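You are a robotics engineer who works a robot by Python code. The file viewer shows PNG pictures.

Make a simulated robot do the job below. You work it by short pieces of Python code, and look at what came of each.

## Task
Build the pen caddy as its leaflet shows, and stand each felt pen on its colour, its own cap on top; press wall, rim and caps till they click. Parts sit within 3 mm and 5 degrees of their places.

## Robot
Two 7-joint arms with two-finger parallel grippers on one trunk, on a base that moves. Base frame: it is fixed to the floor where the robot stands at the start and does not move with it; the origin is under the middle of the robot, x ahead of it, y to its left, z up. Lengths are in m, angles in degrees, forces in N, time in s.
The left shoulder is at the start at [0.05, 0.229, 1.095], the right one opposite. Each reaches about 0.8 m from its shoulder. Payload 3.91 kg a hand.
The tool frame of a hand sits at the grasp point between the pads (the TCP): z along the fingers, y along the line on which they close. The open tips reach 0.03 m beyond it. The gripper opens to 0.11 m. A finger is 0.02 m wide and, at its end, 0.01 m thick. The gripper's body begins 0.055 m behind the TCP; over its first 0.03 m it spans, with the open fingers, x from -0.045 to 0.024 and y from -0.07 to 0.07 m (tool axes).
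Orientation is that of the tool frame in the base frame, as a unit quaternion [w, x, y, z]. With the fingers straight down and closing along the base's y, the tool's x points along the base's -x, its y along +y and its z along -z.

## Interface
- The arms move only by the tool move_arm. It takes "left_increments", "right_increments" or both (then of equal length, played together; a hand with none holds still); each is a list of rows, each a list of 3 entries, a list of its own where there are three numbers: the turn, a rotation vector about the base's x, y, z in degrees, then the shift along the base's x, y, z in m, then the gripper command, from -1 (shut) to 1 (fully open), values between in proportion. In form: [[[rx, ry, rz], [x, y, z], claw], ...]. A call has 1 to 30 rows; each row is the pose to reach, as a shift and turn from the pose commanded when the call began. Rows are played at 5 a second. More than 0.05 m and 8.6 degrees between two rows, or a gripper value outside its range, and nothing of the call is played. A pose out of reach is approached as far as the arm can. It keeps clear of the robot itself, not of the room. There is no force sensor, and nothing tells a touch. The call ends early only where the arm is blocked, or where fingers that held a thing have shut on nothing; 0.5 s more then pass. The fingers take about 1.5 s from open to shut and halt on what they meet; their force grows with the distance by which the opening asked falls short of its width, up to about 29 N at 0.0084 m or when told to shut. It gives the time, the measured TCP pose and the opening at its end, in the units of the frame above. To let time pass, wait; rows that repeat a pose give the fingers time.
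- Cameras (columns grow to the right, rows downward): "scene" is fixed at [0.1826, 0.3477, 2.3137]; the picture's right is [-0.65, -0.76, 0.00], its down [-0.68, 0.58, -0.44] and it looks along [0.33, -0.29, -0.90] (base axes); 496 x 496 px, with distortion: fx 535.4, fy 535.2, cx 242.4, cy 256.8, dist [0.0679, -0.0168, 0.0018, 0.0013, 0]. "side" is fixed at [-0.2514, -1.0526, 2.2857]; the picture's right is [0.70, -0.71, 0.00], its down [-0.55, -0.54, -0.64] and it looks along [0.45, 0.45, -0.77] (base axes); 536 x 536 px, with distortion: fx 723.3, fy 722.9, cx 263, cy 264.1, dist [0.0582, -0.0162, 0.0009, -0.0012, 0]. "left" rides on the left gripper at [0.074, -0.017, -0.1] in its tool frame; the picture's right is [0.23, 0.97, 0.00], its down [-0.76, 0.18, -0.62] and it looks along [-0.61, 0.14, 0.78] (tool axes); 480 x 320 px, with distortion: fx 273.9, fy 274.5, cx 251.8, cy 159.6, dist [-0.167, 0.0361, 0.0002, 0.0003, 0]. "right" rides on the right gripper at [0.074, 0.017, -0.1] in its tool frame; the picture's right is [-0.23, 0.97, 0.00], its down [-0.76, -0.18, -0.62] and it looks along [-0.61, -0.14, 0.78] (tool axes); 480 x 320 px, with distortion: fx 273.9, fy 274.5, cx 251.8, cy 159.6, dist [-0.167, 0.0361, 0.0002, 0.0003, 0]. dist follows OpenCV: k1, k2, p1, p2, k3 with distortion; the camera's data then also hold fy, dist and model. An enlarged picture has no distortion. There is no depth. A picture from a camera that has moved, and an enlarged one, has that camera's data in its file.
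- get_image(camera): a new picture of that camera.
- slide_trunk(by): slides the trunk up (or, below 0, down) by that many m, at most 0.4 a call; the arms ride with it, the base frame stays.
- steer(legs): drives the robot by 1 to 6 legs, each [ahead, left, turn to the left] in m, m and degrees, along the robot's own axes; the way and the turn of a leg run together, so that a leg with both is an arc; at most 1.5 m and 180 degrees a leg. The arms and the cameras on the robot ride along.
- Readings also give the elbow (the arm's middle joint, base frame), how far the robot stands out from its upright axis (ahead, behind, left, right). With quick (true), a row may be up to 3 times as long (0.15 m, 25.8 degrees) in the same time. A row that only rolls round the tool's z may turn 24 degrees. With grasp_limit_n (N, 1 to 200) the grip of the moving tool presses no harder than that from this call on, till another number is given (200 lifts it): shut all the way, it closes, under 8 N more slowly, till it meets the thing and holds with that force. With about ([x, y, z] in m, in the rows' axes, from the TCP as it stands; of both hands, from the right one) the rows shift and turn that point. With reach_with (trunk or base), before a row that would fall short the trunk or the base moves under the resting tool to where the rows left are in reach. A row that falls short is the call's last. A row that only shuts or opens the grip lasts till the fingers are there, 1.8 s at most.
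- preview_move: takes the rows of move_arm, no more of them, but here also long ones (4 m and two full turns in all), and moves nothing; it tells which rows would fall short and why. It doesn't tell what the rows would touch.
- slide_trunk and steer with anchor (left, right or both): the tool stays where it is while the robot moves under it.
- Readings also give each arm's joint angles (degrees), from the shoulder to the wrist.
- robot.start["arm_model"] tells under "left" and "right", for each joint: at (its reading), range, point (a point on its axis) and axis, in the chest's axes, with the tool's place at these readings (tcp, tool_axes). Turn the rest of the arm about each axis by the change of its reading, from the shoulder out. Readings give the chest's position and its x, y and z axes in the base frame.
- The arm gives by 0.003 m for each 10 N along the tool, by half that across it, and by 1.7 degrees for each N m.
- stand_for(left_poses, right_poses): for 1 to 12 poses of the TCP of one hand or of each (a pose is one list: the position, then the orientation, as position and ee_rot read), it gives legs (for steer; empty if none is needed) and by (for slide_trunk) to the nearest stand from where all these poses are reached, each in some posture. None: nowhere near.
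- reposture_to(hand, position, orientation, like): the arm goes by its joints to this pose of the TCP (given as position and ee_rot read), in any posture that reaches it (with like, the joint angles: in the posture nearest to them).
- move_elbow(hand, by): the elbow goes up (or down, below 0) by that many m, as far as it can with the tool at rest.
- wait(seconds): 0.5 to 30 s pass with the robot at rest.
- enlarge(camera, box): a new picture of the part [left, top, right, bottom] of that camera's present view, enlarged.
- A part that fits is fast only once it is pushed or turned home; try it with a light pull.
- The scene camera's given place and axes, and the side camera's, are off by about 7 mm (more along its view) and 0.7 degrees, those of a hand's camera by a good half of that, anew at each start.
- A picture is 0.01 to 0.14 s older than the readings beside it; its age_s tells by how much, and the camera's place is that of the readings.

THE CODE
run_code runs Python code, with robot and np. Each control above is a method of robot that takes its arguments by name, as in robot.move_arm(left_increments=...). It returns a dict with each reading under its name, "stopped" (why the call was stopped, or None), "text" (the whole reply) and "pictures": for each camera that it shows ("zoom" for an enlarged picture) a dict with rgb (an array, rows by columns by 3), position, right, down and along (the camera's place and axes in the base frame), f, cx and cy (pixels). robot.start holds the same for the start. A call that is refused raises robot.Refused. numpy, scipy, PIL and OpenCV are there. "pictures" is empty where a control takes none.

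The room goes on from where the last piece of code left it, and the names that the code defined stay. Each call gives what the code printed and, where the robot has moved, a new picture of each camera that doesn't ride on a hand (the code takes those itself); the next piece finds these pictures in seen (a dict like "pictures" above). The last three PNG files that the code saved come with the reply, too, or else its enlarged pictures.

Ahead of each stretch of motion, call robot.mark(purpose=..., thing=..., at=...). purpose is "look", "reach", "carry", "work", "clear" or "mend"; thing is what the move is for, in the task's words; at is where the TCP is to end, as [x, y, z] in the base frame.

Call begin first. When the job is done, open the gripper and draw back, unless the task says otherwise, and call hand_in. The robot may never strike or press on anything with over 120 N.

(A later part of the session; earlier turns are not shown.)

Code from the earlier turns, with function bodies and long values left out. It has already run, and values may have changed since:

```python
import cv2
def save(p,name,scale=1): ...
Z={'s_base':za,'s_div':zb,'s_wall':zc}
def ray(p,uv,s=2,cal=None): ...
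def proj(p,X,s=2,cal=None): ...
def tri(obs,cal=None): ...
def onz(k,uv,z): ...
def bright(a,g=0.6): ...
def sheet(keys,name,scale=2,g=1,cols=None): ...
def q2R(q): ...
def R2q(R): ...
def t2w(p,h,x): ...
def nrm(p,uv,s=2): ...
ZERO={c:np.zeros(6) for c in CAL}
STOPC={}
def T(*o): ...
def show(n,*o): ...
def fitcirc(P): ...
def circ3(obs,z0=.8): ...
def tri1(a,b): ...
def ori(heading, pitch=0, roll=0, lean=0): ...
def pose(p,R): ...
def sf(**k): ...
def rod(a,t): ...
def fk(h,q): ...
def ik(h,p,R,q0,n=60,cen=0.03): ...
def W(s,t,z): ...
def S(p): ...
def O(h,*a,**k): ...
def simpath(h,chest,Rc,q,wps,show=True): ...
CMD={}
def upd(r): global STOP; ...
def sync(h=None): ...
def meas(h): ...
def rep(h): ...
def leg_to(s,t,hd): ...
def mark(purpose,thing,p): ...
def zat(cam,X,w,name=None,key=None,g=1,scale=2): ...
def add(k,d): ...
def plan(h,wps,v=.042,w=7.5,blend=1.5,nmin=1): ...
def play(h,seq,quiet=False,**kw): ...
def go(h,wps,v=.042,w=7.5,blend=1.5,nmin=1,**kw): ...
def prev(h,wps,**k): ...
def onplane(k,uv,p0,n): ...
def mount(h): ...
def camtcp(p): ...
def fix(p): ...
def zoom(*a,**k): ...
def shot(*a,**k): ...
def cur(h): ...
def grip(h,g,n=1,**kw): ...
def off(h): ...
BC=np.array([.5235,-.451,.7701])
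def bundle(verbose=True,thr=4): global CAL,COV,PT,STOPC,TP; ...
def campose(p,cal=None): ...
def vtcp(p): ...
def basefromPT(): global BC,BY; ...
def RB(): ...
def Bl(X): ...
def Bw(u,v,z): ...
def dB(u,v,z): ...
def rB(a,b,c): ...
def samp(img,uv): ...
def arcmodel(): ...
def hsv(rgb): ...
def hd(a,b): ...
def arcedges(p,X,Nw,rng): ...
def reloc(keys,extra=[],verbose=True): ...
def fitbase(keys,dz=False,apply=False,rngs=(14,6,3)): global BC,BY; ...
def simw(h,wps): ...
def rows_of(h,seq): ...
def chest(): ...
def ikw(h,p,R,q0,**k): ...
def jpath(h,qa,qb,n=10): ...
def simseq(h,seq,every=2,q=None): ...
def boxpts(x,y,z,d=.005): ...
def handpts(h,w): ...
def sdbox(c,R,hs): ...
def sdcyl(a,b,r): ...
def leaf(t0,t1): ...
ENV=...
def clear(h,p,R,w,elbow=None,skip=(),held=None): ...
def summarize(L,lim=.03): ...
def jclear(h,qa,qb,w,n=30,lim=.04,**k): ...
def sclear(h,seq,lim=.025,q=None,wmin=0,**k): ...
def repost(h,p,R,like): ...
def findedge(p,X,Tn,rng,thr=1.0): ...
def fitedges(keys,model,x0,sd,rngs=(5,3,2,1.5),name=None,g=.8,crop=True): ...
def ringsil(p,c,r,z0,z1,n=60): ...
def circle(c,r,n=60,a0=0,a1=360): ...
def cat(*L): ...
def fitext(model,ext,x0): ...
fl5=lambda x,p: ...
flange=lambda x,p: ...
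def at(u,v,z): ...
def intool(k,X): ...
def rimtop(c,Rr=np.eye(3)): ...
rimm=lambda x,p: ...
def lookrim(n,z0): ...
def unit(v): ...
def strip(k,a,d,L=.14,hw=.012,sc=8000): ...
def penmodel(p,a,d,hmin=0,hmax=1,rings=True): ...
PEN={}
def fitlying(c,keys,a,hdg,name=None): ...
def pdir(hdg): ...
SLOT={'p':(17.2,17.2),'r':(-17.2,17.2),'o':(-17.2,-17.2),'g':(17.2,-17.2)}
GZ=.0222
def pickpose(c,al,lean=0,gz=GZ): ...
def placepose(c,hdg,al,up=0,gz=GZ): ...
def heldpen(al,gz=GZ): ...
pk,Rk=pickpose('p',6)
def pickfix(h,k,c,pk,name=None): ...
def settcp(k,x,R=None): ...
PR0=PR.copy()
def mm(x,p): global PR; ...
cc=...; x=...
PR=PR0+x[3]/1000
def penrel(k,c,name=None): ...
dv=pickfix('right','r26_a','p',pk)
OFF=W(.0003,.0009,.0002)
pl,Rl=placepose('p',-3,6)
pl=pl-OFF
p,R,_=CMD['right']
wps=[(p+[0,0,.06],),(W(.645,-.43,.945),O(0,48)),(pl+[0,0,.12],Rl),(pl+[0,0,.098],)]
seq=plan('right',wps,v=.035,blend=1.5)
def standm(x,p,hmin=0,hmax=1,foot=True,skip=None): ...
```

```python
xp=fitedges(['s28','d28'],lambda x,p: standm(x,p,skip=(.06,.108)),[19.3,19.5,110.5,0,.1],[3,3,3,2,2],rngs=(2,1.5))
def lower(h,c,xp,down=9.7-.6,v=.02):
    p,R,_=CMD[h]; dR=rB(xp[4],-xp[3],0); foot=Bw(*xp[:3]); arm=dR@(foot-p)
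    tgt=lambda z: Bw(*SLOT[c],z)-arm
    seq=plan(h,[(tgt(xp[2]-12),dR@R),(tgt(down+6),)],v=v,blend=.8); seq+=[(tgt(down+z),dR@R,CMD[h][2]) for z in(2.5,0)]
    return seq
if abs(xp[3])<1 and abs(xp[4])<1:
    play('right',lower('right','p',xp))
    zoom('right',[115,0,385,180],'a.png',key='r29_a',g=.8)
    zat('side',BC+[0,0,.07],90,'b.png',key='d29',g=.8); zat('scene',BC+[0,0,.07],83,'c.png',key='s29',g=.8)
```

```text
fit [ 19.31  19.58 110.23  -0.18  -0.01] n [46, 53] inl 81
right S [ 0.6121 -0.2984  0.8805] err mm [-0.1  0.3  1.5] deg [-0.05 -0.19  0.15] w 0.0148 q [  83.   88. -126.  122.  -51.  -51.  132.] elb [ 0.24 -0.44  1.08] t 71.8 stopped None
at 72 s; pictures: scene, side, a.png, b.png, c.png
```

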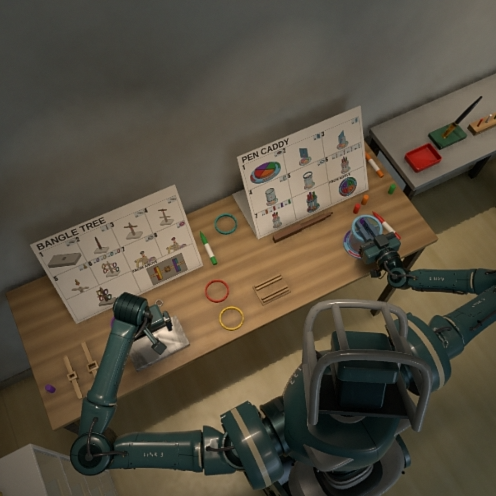

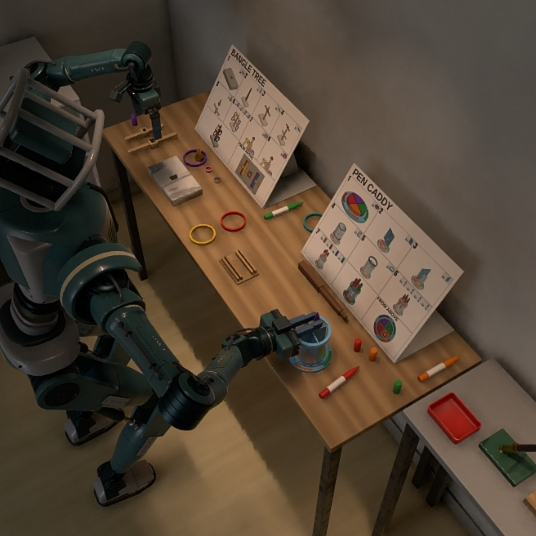

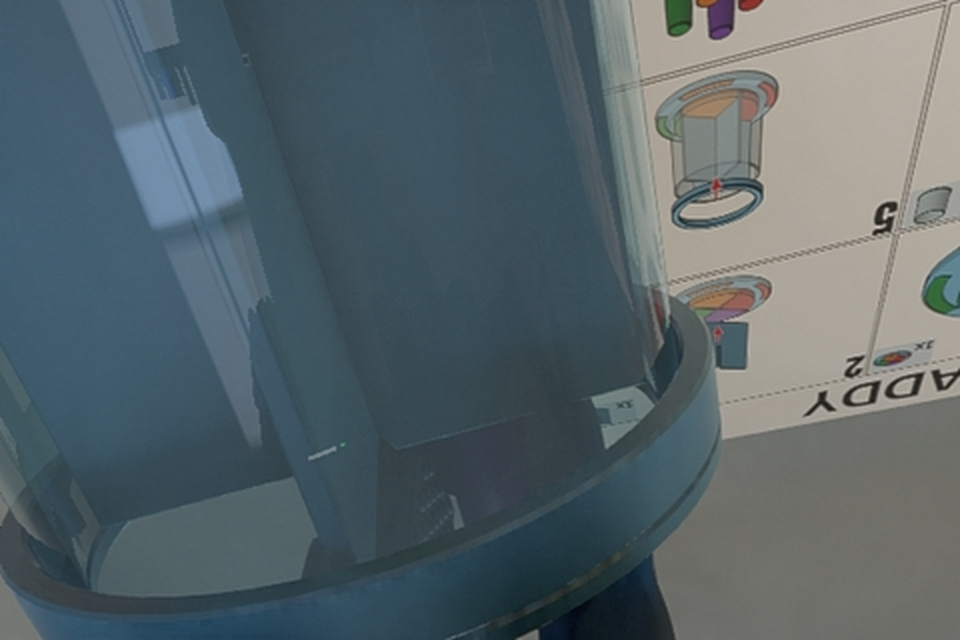

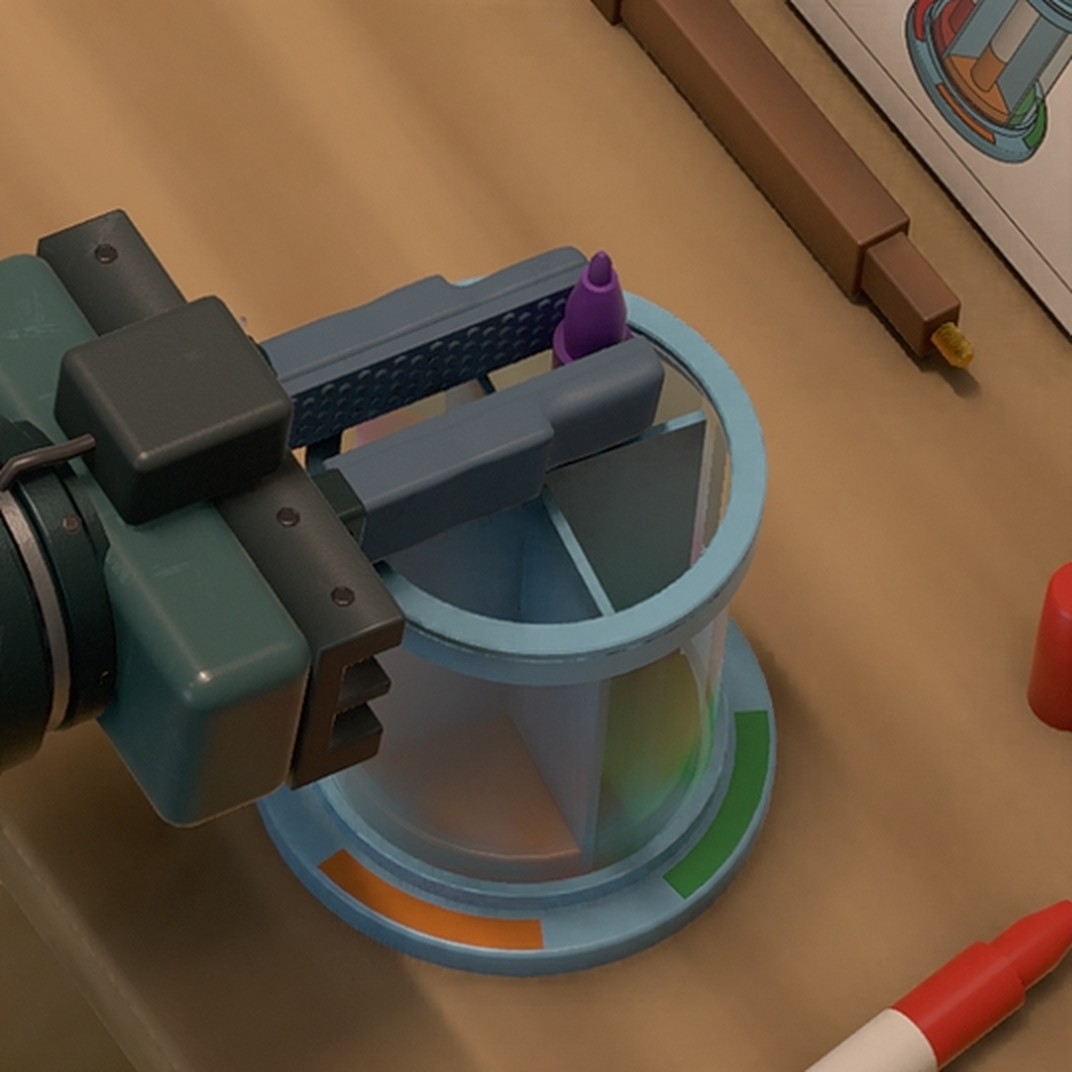

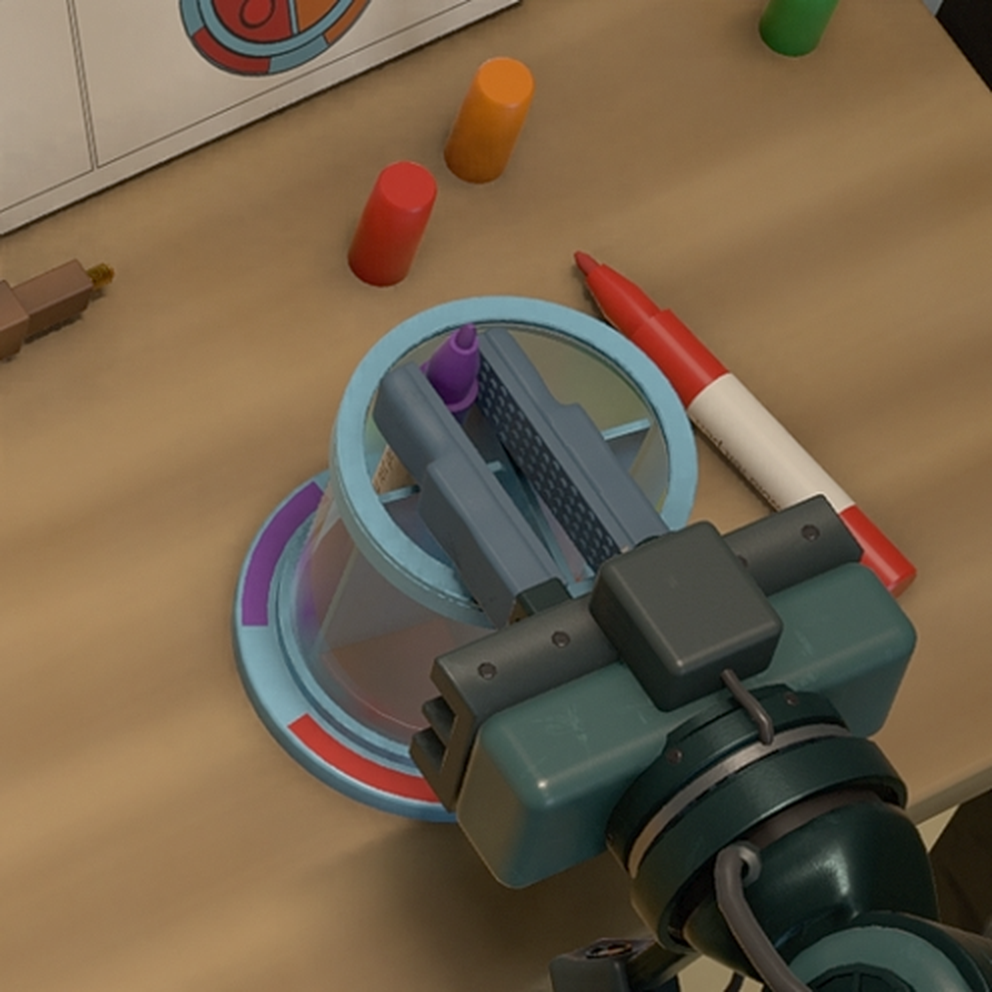

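```python
print(Bl(tri([('s29',(469,325)),('d29',(602,252))])[0])); fitbase(['s29','d29'])
HOFF=CMD['right'][0]-placepose('p',-3,6)[0]; print(S(HOFF)*1000)
ENV['pstand']=sdcyl(Bw(*SLOT['p'],90),Bw(*SLOT['p'],140),.008)
for al,lean,gz in[(6,0,GZ),(10,0,.0228),(6,5,.0228),(9,4,.023)]:
    pk,Rk=pickpose('r',al,lean,gz); print(al,lean); summarize([clear('right',pk+[0,0,z],Rk,.027) for z in np.arange(0,.12,.01)],.03)
```

```text
[ 18.27  15.66 139.69]
base shift (u,v,z) mm [-0.14  1.01  0.  ] yaw 0.31 n [38, 50] med px 0.22
[-2.4864 -2.9063 -3.2516]
6 0
   ('finger', 'table') 1.1 mm at 0/11
   ('finger', 'rpen') 5.8 mm at 0/11
   ('body', 'caddy') 4.4 mm at 0/11
10 0
   ('finger', 'table') 1.0 mm at 0/11
   ('finger', 'rpen') 5.8 mm at 0/11
   ('body', 'caddy') 6.9 mm at 0/11
6 5
   ('finger', 'table') -0.3 mm at 0/11
   ('finger', 'rpen') 5.5 mm at 1/11
   ('body', 'caddy') 11.0 mm at 0/11
9 4
   ('finger', 'table') -0.2 mm at 0/11
   ('finger', 'rpen') 5.6 mm at 1/11
   ('body', 'caddy') 11.4 mm at 0/11
at 72 s; pictures: none, as the robot has not moved
```

```python
fitbase(['s26']); fitbase(['s28']); fitbase(['s28','d28']); fitbase(['s29']); fitbase(['d29'])
A=[((499,607),(99,122)),((841,462),(347,470))]; B=[((487,670),(106,253)),((810,532),(342,596))]
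for (a,b),(c,d) in zip(A,B):
    X,e=tri([('s28',a),('d28',b)]); Y,e2=tri([('s29',c),('d29',d)]); print(Bl(X),Bl(Y),Bl(Y)-Bl(X),e,e2)
print(Bl(tri([('s29',(469,325)),('d29',(602,252))])[0])-Bl(tri([('s28',(478,247)),('d28',(616,123))])[0]))
def crop(k,X,r=70,s=4,g=.7):
    p=Z[k]; u,v=proj(p,X,1).round().astype(int); im=np.pad(bright(p['rgb'],g),((r,r),(r,r),(0,0)))[v:v+2*r,u:u+2*r]
    return cv2.resize(im,None,fx=s,fy=s,interpolation=cv2.INTER_CUBIC)
save(np.concatenate([np.concatenate([crop(k,Bw(19,19.5,215)) for k in('s28','d28')],1),np.concatenate([crop(k,Bw(18,16,115)) for k in('s29','d29')],1)],0),'a.png')
```

```text
base shift (u,v,z) mm [ 0.22 -0.05  0.  ] yaw 0.13 n [72] med px 0.24
base shift (u,v,z) mm [0.04 1.01 0.  ] yaw 0.4 n [59] med px 0.24
base shift (u,v,z) mm [-0.07  0.99  0.  ] yaw 0.38 n [59, 38] med px 0.245
base shift (u,v,z) mm [0.07 0.96 0.  ] yaw 0.45 n [38] med px 0.055
base shift (u,v,z) mm [-0.28  1.01  0.  ] yaw 0.42 n [50] med px 0.055
[-72.2   53.84 242.31] [-73.43  49.58 141.93] [  -1.23   -4.26 -100.38] [0.0, 0.0] [0.1, 0.1]
[-60.23 -37.09 242.12] [-61.57 -41.31 141.61] [  -1.34   -4.22 -100.51] [0.1, 0.1] [0.2, 0.2]
[  -1.04   -4.2  -100.28]
at 72 s; pictures: a.png
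```

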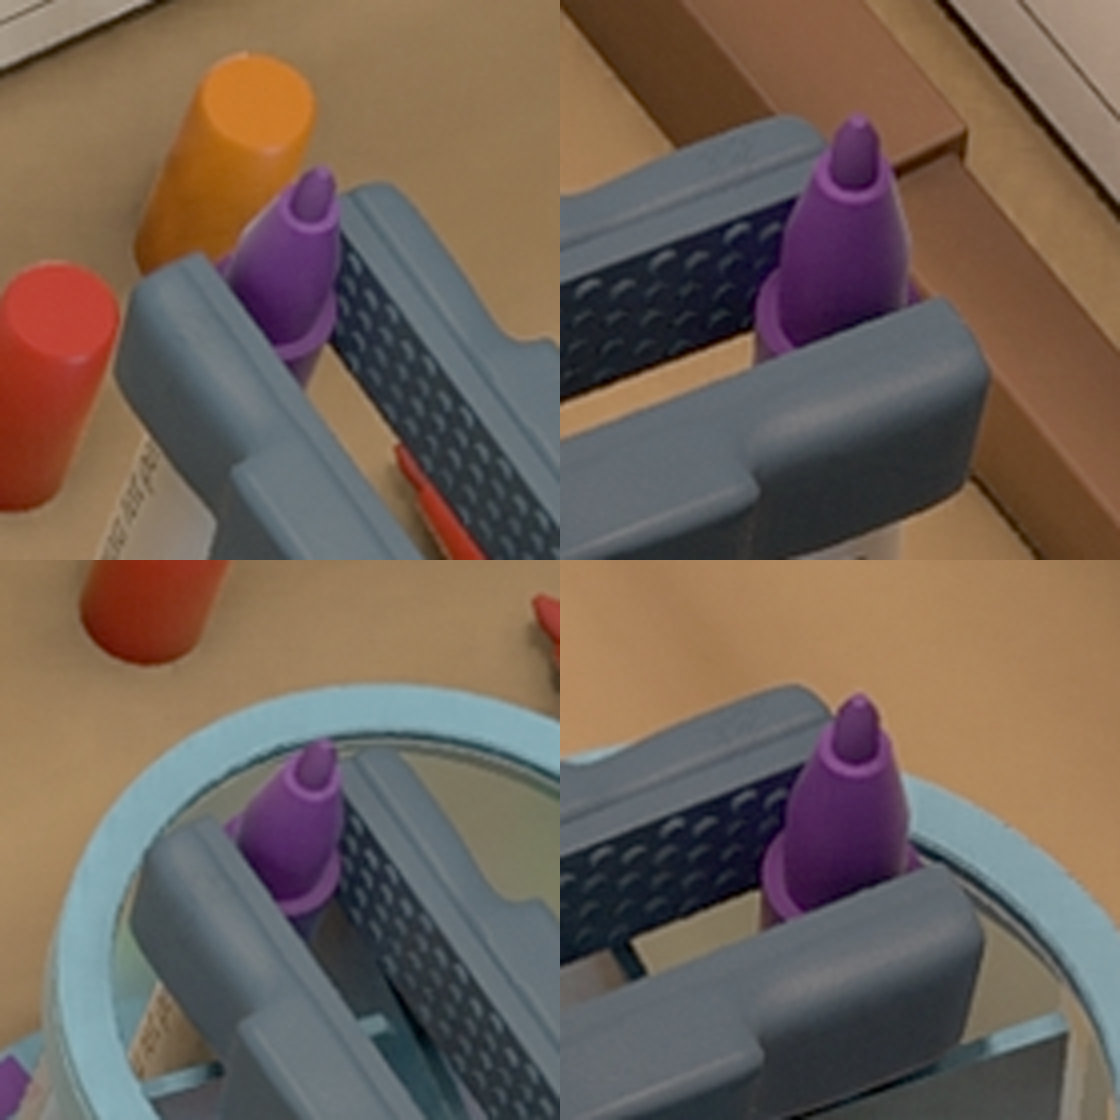

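```python
fitbase(['s29','d29'],apply=True)
p,R,g=CMD['right']
play('right',[(p+dB(-.3,.6,2),R,g),(p+dB(-1.1,2.5,2),R,g),(p+dB(-1.1,2.5,.2),R,g)])
def penlook(n,X,name='a.png'):
    zat('side',BC+[0,0,.07],90,key=f'd{n}'); zat('scene',BC+[0,0,.07],83,key=f's{n}')
    save(np.concatenate([crop(k,X,r=80) for k in(f's{n}',f'd{n}')],1),name)
def track(k0,uv0,k1,guess=None,r=14,sr=25):
    a=Z[k0]['rgb'];b=Z[k1]['rgb']; a=cv2.resize(a,None,fx=2,fy=2,interpolation=cv2.INTER_CUBIC); b=cv2.resize(b,None,fx=2,fy=2,interpolation=cv2.INTER_CUBIC)
    u,v=[int(round(t)) for t in uv0]; gu,gv=[int(round(t)) for t in (uv0 if guess is None else guess)]
    m=cv2.matchTemplate(b[gv-r-sr:gv+r+sr+1,gu-r-sr:gu+r+sr+1],a[v-r:v+r+1,u-r:u+r+1],cv2.TM_CCOEFF_NORMED); j,i=np.unravel_index(m.argmax(),m.shape)
    return (gu-sr+i,gv-sr+j)
penlook(30,Bw(10,10,115)); fitbase(['s30','d30'])
for c,d in B:
    print(Bl(tri([('s30',track('s29',c,'s30')),('d30',track('d29',d,'d30'))])[0])-Bl(tri([('s29',c),('d29',d)])[0]))
print(Bl(tri([('s29',(469,325)),('d29',(602,252))])[0]))
```

```text
base shift (u,v,z) mm [-0.14  1.01  0.  ] yaw 0.31 n [38, 50] med px 0.22
right S [ 0.6125 -0.2959  0.8802] err mm [ 0.9 -0.   1. ] deg [-0.02 -0.03  0.15] w 0.0148 q [  83.   88. -125.  122.  -50.  -51.  131.] elb [ 0.23 -0.44  1.08] t 72.6 stopped None
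base shift (u,v,z) mm [-0.    0.01  0.  ] yaw -0.01 n [37, 50] med px 0.245
[-0.39  2.59  0.22]
[-0.25  2.6   0.34]
[ 18.49  14.55 139.69]
at 73 s; pictures: scene, side, a.png
```

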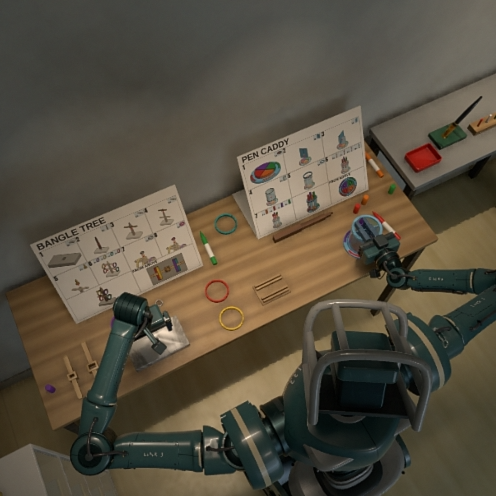

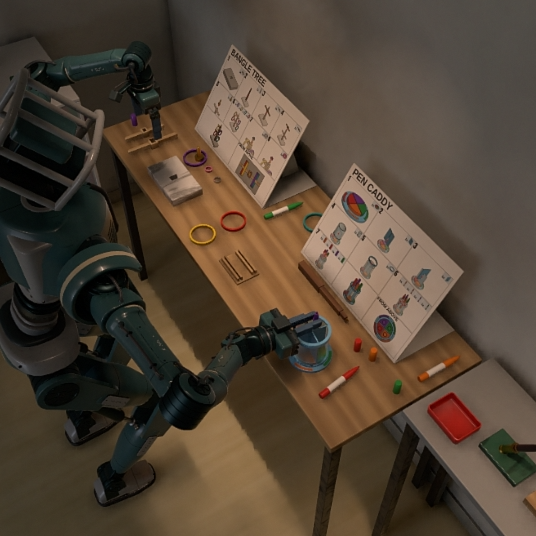

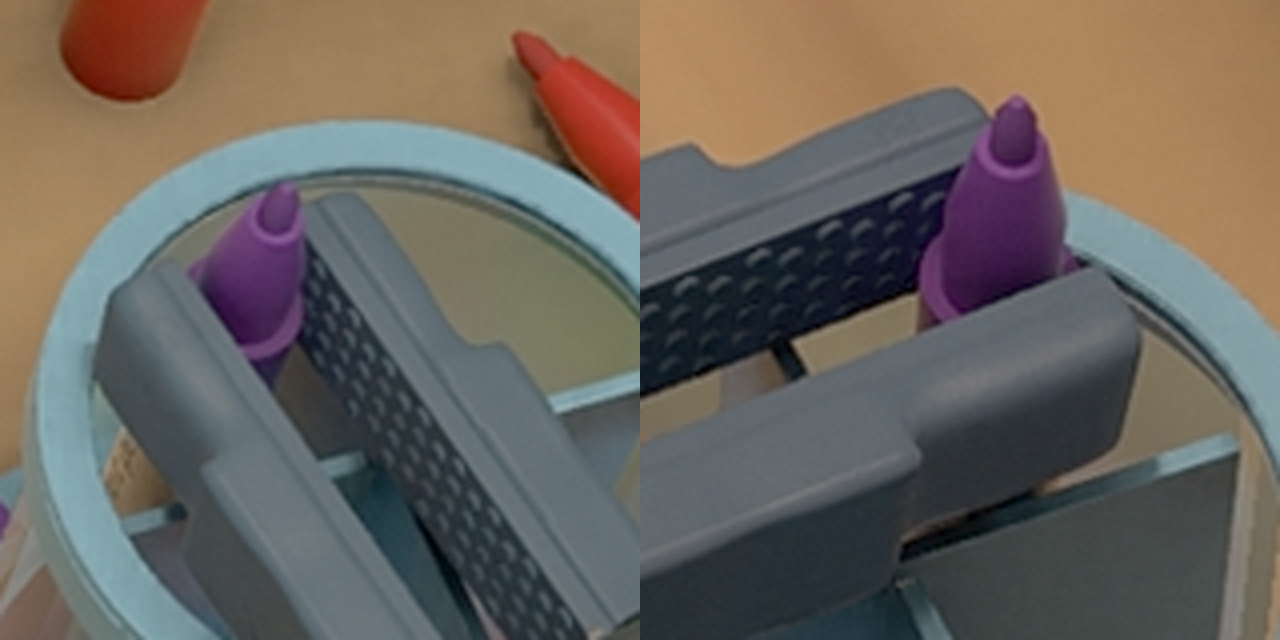

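```python
def setenv():
    ENV['caddy']=sdcyl(BC,BC+[0,0,.0972],.046); ENV['plate']=sdcyl(BC-[0,0,.008],BC,.055)
    for c in 'prog':
        if c+'stand' in ENV: ENV[c+'stand']=sdcyl(Bw(*SLOT[c],90),Bw(*SLOT[c],140),.008)
setenv(); HOFF=W(-.0032,-.0012,-.0032)
p,R,g=CMD['right']; pk,Rk=pickpose('r',10,2,.0226); pk=pk+W(-.001,-.0019,0)
wps=[(p+W(-.015,0,.03),None,.03),(p+W(-.015,-.01,.08),),(W(.635,-.39,.96),O(3,42)),(pk+W(.012,-.012,.125),Rk),(pk+W(.004,-.004,.025),)]
mark('clear','purple felt pen',wps[1][0]); grip('right',.028)
seq=plan('right',wps,v=.035,blend=1.2); sclear('right',seq); prev('right',wps)
mark('reach','red felt pen',pk); play('right',seq)
zoom('right',[115,0,385,180],'b.png',key='r31_a',g=.8); penlook(31,Bw(10,0,115)); fitbase(['s31','d31']);
```

```text
right S [ 0.6126 -0.2971  0.88  ] err mm [ 0.7 -1.2  0.8] deg [-0.11 -0.1   0.25] w 0.0279 q [  82.   88. -126.  122.  -50.  -51.  131.] elb [ 0.24 -0.44  1.08] t 73.2 stopped None
end q [ 70.  49. -66.  43.  74. -97. -18.] worst ik 0.0
   ('finger', 'table') 25.0 mm at 19/19
   ('finger', 'caddy') 6.3 mm at 0/19
   ('finger', 'rpen') 12.8 mm at 19/19
   ('finger', 'pstand') 4.4 mm at 0/19
   ('body', 'caddy') 19.8 mm at 19/19
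19 rows: every row is in reach
right S [ 0.6756 -0.4155  0.8191] err mm [0.5 0.9 1.5] deg [-0.06 -0.02 -0.04] w 0.0309 q [ 69.  49. -62.  43.  71. -97. -18.] elb [ 0.42 -0.35  1.02] t 77.7 stopped None
base shift (u,v,z) mm [0.67 1.   0.  ] yaw 0.13 n [72, 50] med px 0.25
at 78 s; pictures: scene, side, b.png, a.png
```

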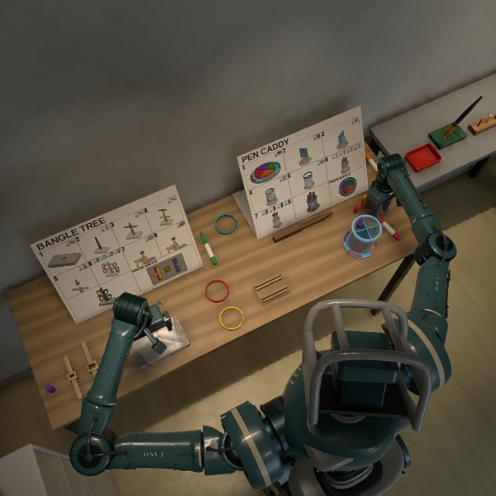

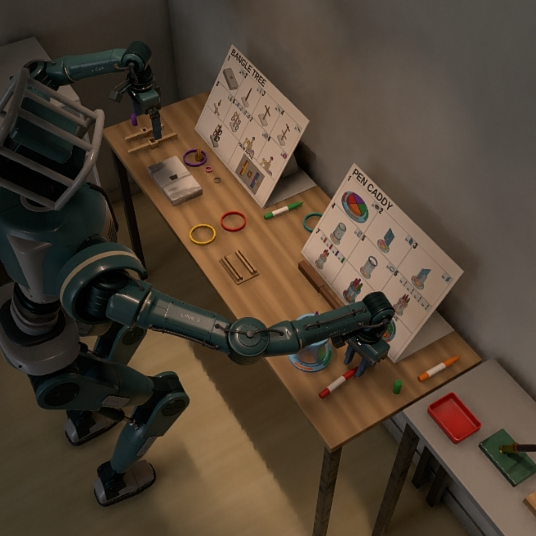

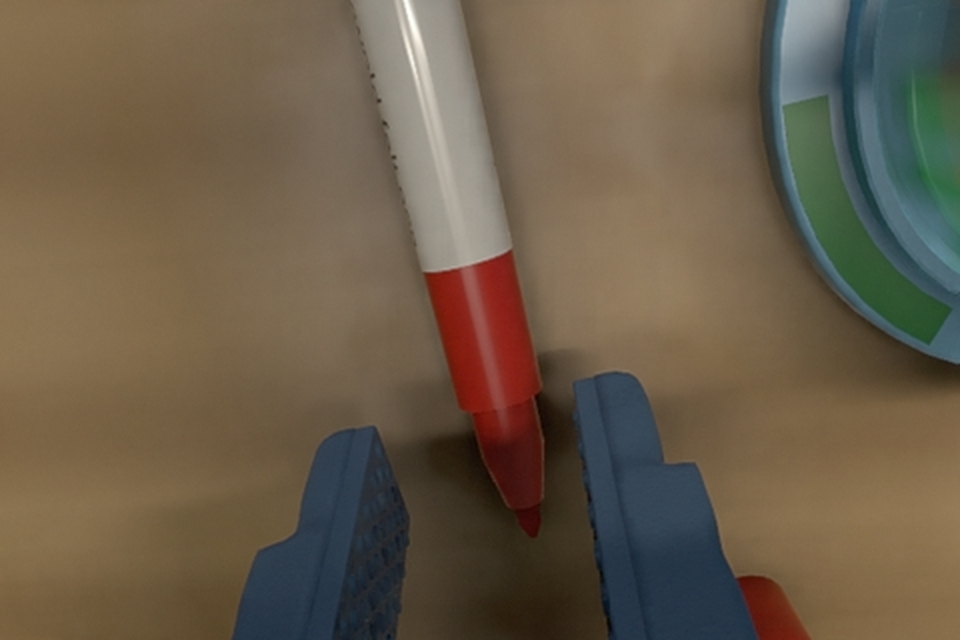

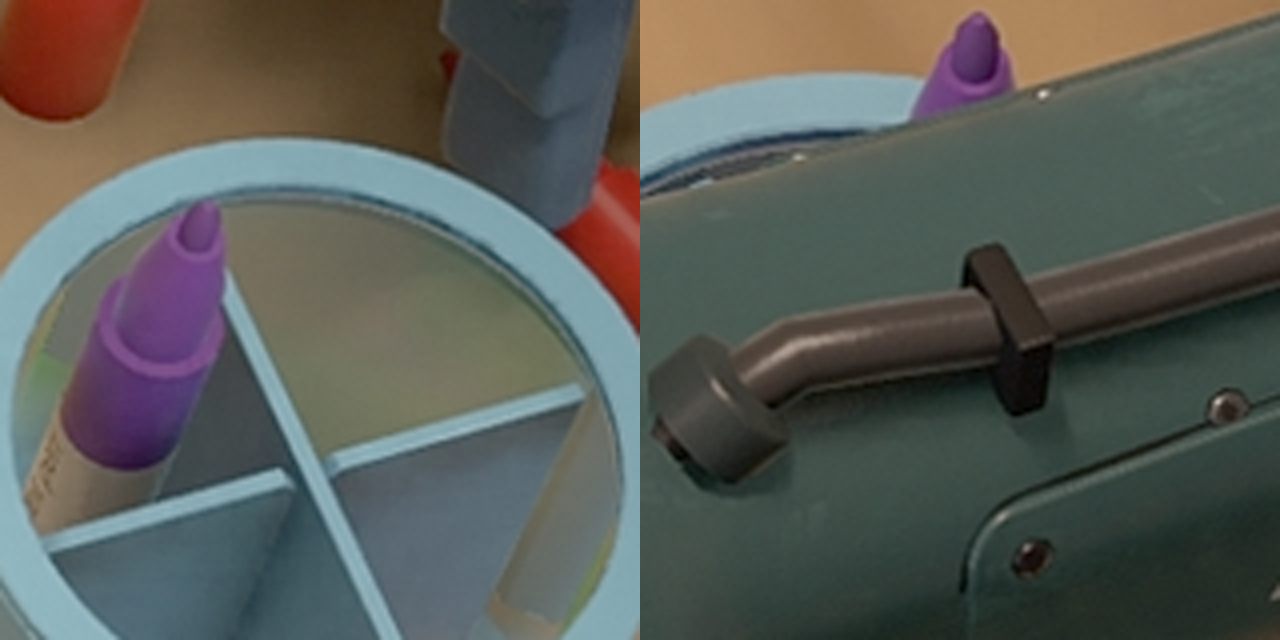

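```python
def warp(k,k0):
    p0=Z[k0];p=Z[k];H,Wd=p0['rgb'].shape[:2]; u,v=np.meshgrid(np.arange(Wd),np.arange(H))
    return samp(p['rgb'].astype(float),np.stack([(u-p0['cx'])/p0['f']*p['f']+p['cx'],(v-p0['cy'])/p0['f']*p['f']+p['cy']],-1))
def diff(k,k0): return np.clip(128+2*(warp(k,k0)-Z[k0]['rgb']),0,255)
save(np.concatenate([diff('s31','s30'),diff('s31','s26'),diff('s28','s26')],1),'a.png')
for k in ['s26','s28','s29','s30','s31','d26','d28','d29','d30','d31']: print(k,end=' '); fitbase([k])
xs=fitedges(['s31','d31'],lambda x,p: standm(x,p,hmin=.06 if p['cam']=='scene' else .11),[18,17,10,0,0],[3,3,1,.5,.5],rngs=(3,2,1.5),name='b.png')
```

```text
s26 base shift (u,v,z) mm [ 0.36 -1.06  0.  ] yaw -0.18 n [72] med px 0.245
s28 base shift (u,v,z) mm [ 0.18 -0.01  0.  ] yaw 0.09 n [59] med px 0.22
s29 base shift (u,v,z) mm [ 0.2  -0.04  0.  ] yaw 0.13 n [38] med px 0.235
s30 base shift (u,v,z) mm [ 0.22 -0.03  0.  ] yaw 0.1 n [37] med px 0.025
s31 base shift (u,v,z) mm [0.82 1.01 0.  ] yaw 0.13 n [72] med px 0.245
d26 base shift (u,v,z) mm [-0.08 -0.88  0.  ] yaw -0.19 n [37] med px 0.205
d28 base shift (u,v,z) mm [-0.1  -0.11  0.  ] yaw 0.12 n [37] med px 0.26
d29 base shift (u,v,z) mm [-0.14  0.01  0.  ] yaw 0.11 n [50] med px 0.075
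d30 base shift (u,v,z) mm [-0.14 -0.    0.  ] yaw 0.11 n [50] med px 0.24
d31 base shift (u,v,z) mm [0.49 0.96 0.  ] yaw 0.21 n [50] med px 0.23
fit [17.43 18.23 10.15  0.34 -0.2 ] n [37, 6] inl 30
at 78 s; pictures: a.png, b.png
```

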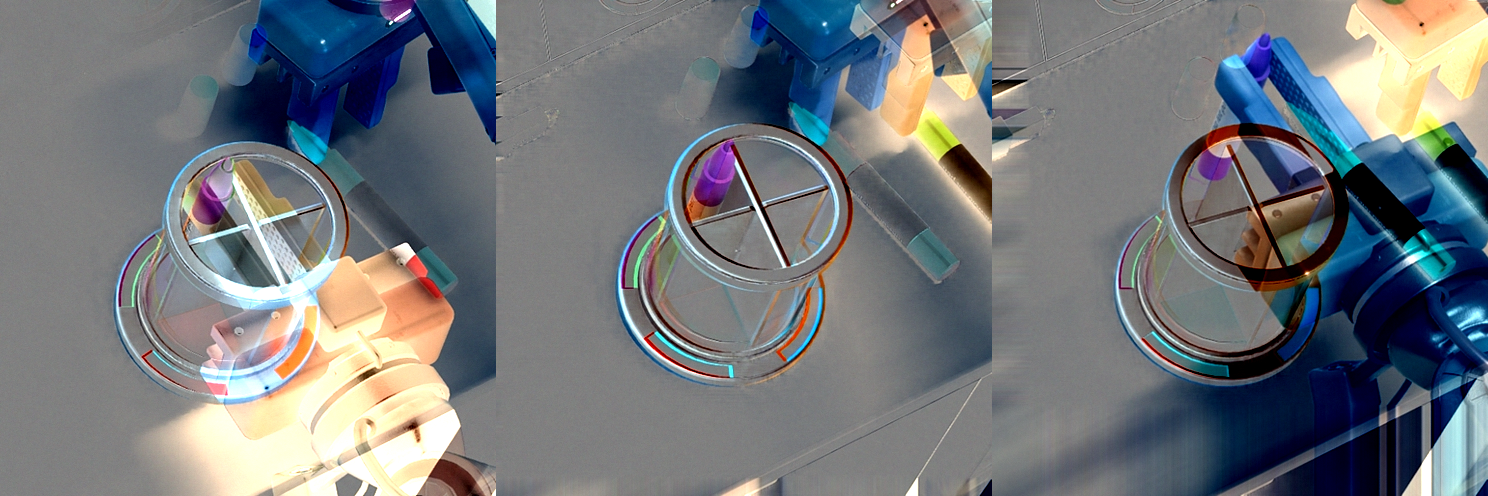

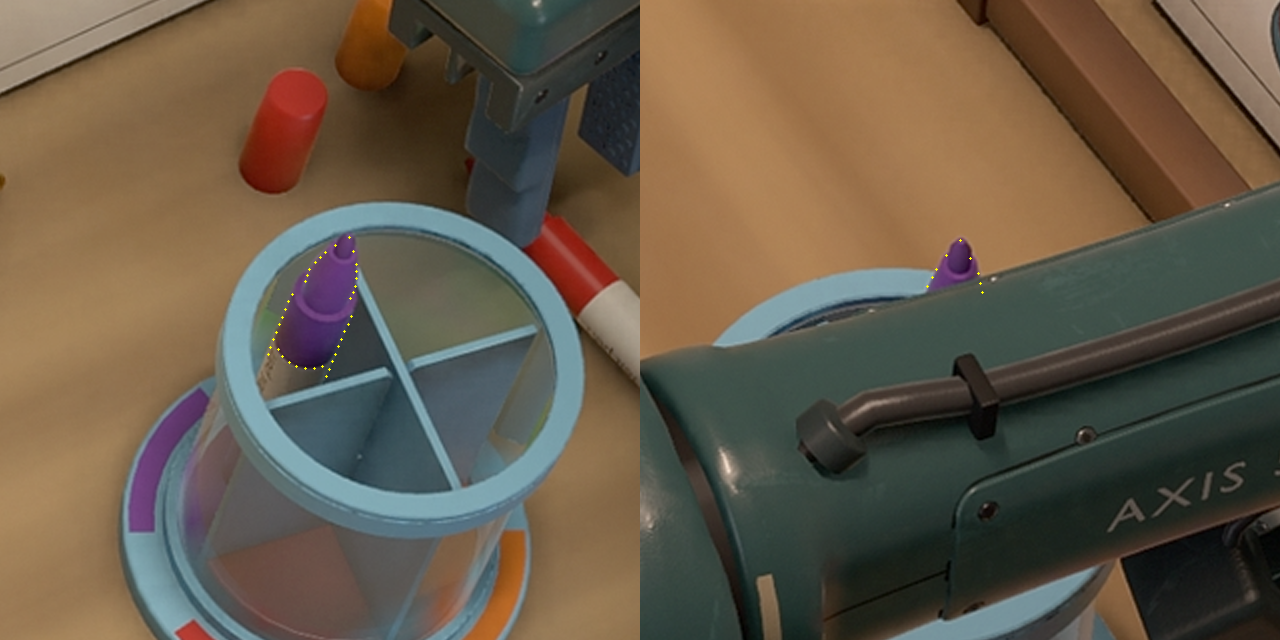

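```python
fitbase(['s31','d31'],apply=True); setenv()
GZ0=GZ; GZ=.0226
settcp('r31_a',CMD['right'][0]+OFF); dv=pickfix('right','r31_a','r',pk)
if np.abs(dv).max()<.003:
    tg=pk+dv; summarize([clear('right',tg+OFF,Rk,.027)],.02)
    seq=plan('right',[(tg+[0,0,.012],None,.03),(tg,None,.027)],nmin=4,blend=.3); seq.append((tg,seq[-1][1],0)); play('right',seq,grasp_limit_n=15)
    zoom('right',[115,0,385,180],'b.png',key='r32_a',g=.8); penlook(32,Bw(25,-30,100)); fitbase(['s32','d32'])
```

```text
base shift (u,v,z) mm [0.67 1.   0.  ] yaw 0.13 n [72, 50] med px 0.25
fit [-1.8  -2.06  8.38] n [50] inl 50
correction (s,t,z) mm [-0.62 -1.52 -0.19] pen in tool [-0.9854  0.0002 -0.1704]
   ('finger', 'table') 0.0 mm at 0/0
   ('finger', 'rpen') 3.5 mm at 0/0
   ('body', 'caddy') 11.8 mm at 0/0
right S [ 0.6714 -0.4137  0.7917] err mm [ 0.7  0.1 -0.7] deg [-0.07 -0.14 -0.04] w 0.0149 q [ 66.  49. -62.  43.  71. -94. -17.] elb [ 0.41 -0.35  1.01] t 79.7 stopped None
base shift (u,v,z) mm [-0.01 -0.02  0.  ] yaw -0.04 n [72, 45] med px 0.26
at 80 s; pictures: scene, side, b.png, a.png
```

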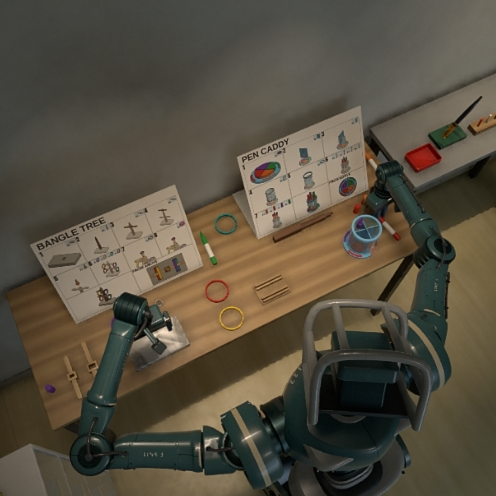

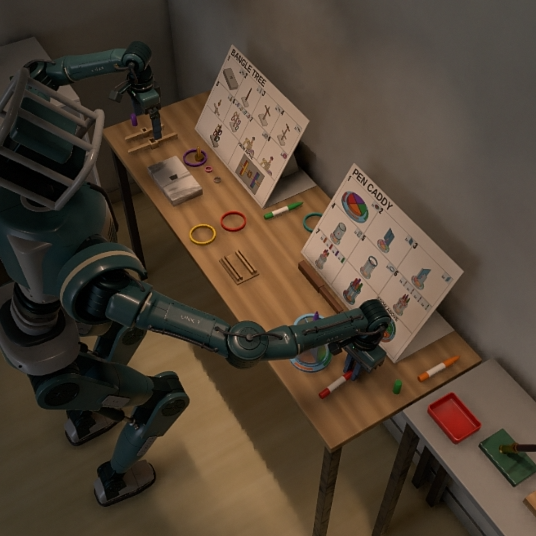

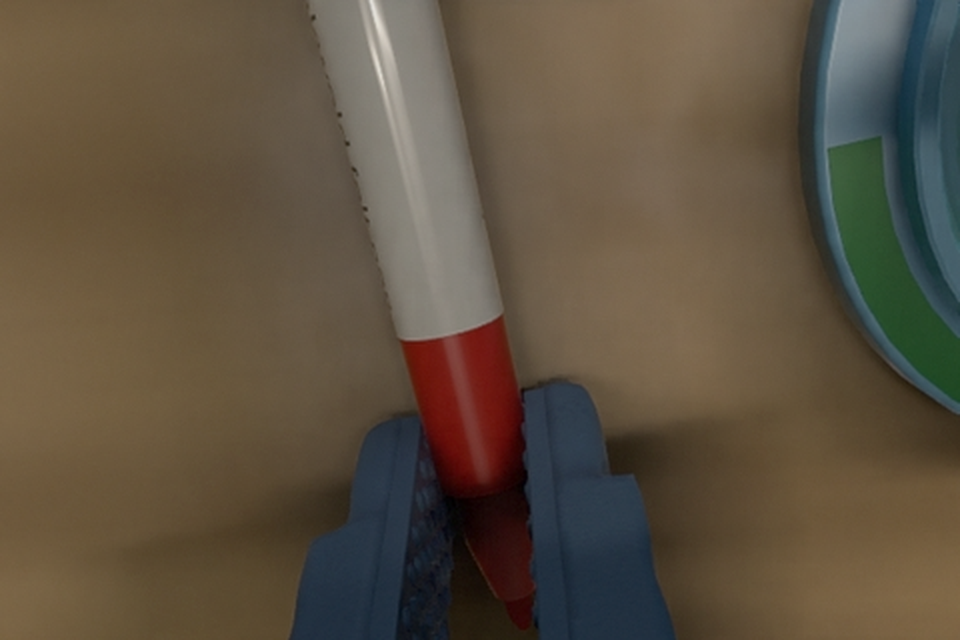

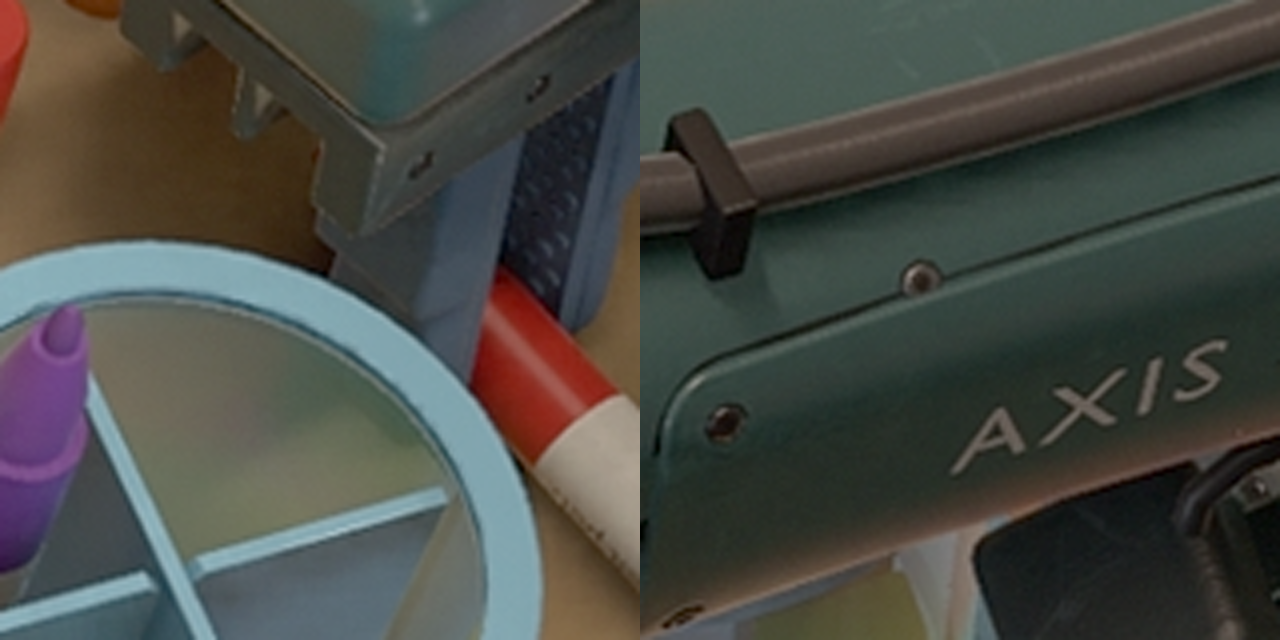

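```python
ENV.pop('rpen')
pl,Rl=placepose('r',0,10,gz=GZ); pl=pl+HOFF
p,R,_=CMD['right']
wps=[(p+W(.004,-.012,.07),),(W(.63,-.43,.965),O(2,42)),(pl+W(0,-.02,.135),Rl),(pl+[0,0,.125],),(pl+[0,0,.098],)]
seq=plan('right',wps,v=.033,blend=1.2); sclear('right',seq,held=heldpen(10,GZ),wmin=.016,lim=.04); prev('right',wps+[(pl,)])
mark('carry','red felt pen',pl)
play('right',seq)
zoom('right',[115,0,385,180],'b.png',key='r33_a',g=.8)
zat('side',BC+[0,0,.11],90,key='d33'); zat('scene',BC+[0,0,.11],83,key='s33'); fitbase(['s33','d33'])
xp=fitedges(['s33','d33'],lambda x,p: standm(x,p,skip=(.06,.108)),[-17.2,18,107.7,0,0],[3,3,3,.7,.7],rngs=(4,3,2,1.5),name='a.png')
```

```text
end q [  92.  107. -113.  138.  -18.  -32.   98.] worst ik 0.0001
   ('finger', 'table') 7.8 mm at 0/17
   ('body', 'caddy') 13.8 mm at 0/17
   ('held', 'table') 7.7 mm at 0/17
   ('held', 'caddy') 6.6 mm at 17/17
   ('held', 'ocap') 35.9 mm at 1/17
   ('held', 'pstand') 21.6 mm at 15/17
19 rows: every row is in reach
right S [ 0.578  -0.2901  0.9798] err mm [-0.2  0.3  1.1] deg [-0.2   0.16  0.17] w 0.0149 q [  95.  108. -115.  138.  -16.  -32.   96.] elb [ 0.13 -0.43  1.08] t 83.8 stopped None
base shift (u,v,z) mm [-0.01 -0.09  0.  ] yaw -0.08 n [56, 63] med px 0.24
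fit [-18.88  17.82 106.66   0.14  -0.15] n [50, 52] inl 82
at 84 s; pictures: scene, side, b.png, a.png
```

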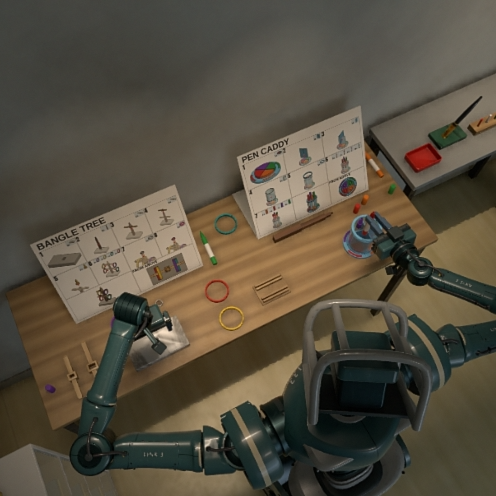

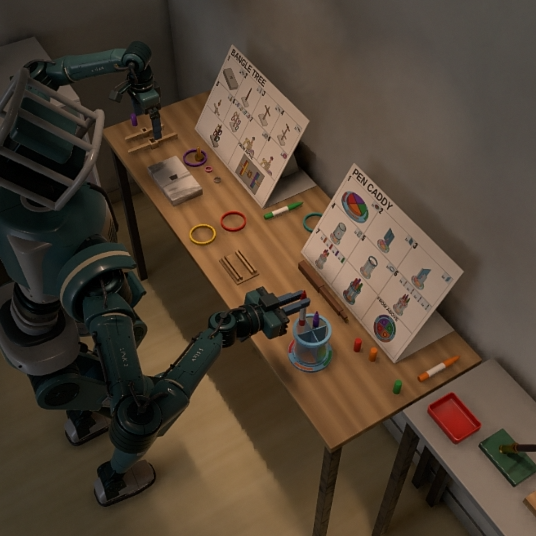

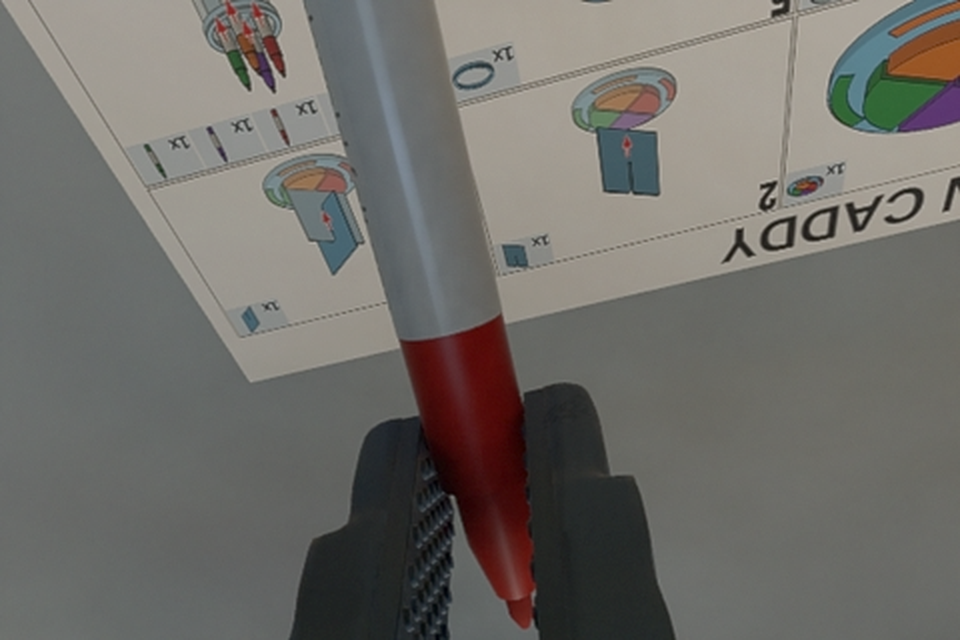

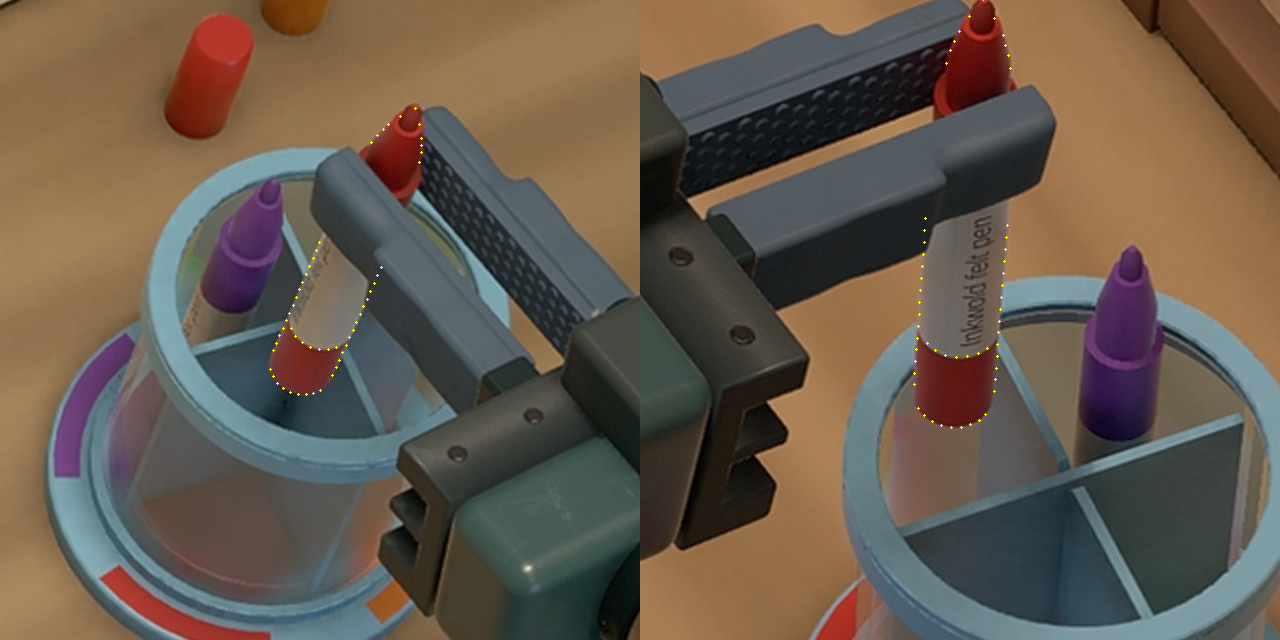

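```python
def lower(h,c,xp,down=14,v=.02):
    p,R,_=CMD[h]; dR=rB(xp[4],-xp[3],0); foot=Bw(*xp[:3]); arm=dR@(foot-p)
    tgt=lambda z: Bw(*SLOT[c],z)-arm
    return plan(h,[(tgt(xp[2]-12),dR@R),(tgt(down),)],v=v,blend=.8)
def tipfit(n,u,v,z,name='a.png',hmin=.109):
    return fitedges([f's{n}',f'd{n}'],lambda x,p: standm([*x,0,0],p,hmin=hmin),[u,v,z],[3,3,3],rngs=(4,3,2,1.5),name=name)
play('right',lower('right','r',xp))
penlook(34,Bw(0,0,110)); xt=tipfit(34,-17.2,16.8,14); fitbase(['s34','d34']); print(tipfit(33,17.2,17.2,10,None,.07))
```

```text
right S [ 0.5803 -0.2897  0.8862] err mm [0.9 1.  0.2] deg [-0.01  0.23  0.17] w 0.0148 q [  86.   97. -128.  129.  -50.  -43.  126.] elb [ 0.19 -0.44  1.08] t 85.5 stopped None
fit [-17.15  17.56  15.34] n [9, 11] inl 15
base shift (u,v,z) mm [-0.04 -0.05  0.  ] yaw -0.01 n [54, 63] med px 0.275
fit [17.74 16.51  8.91] n [33, 32] inl 46
[17.7389 16.5103  8.9076]
at 85 s; pictures: scene, side, a.png
```

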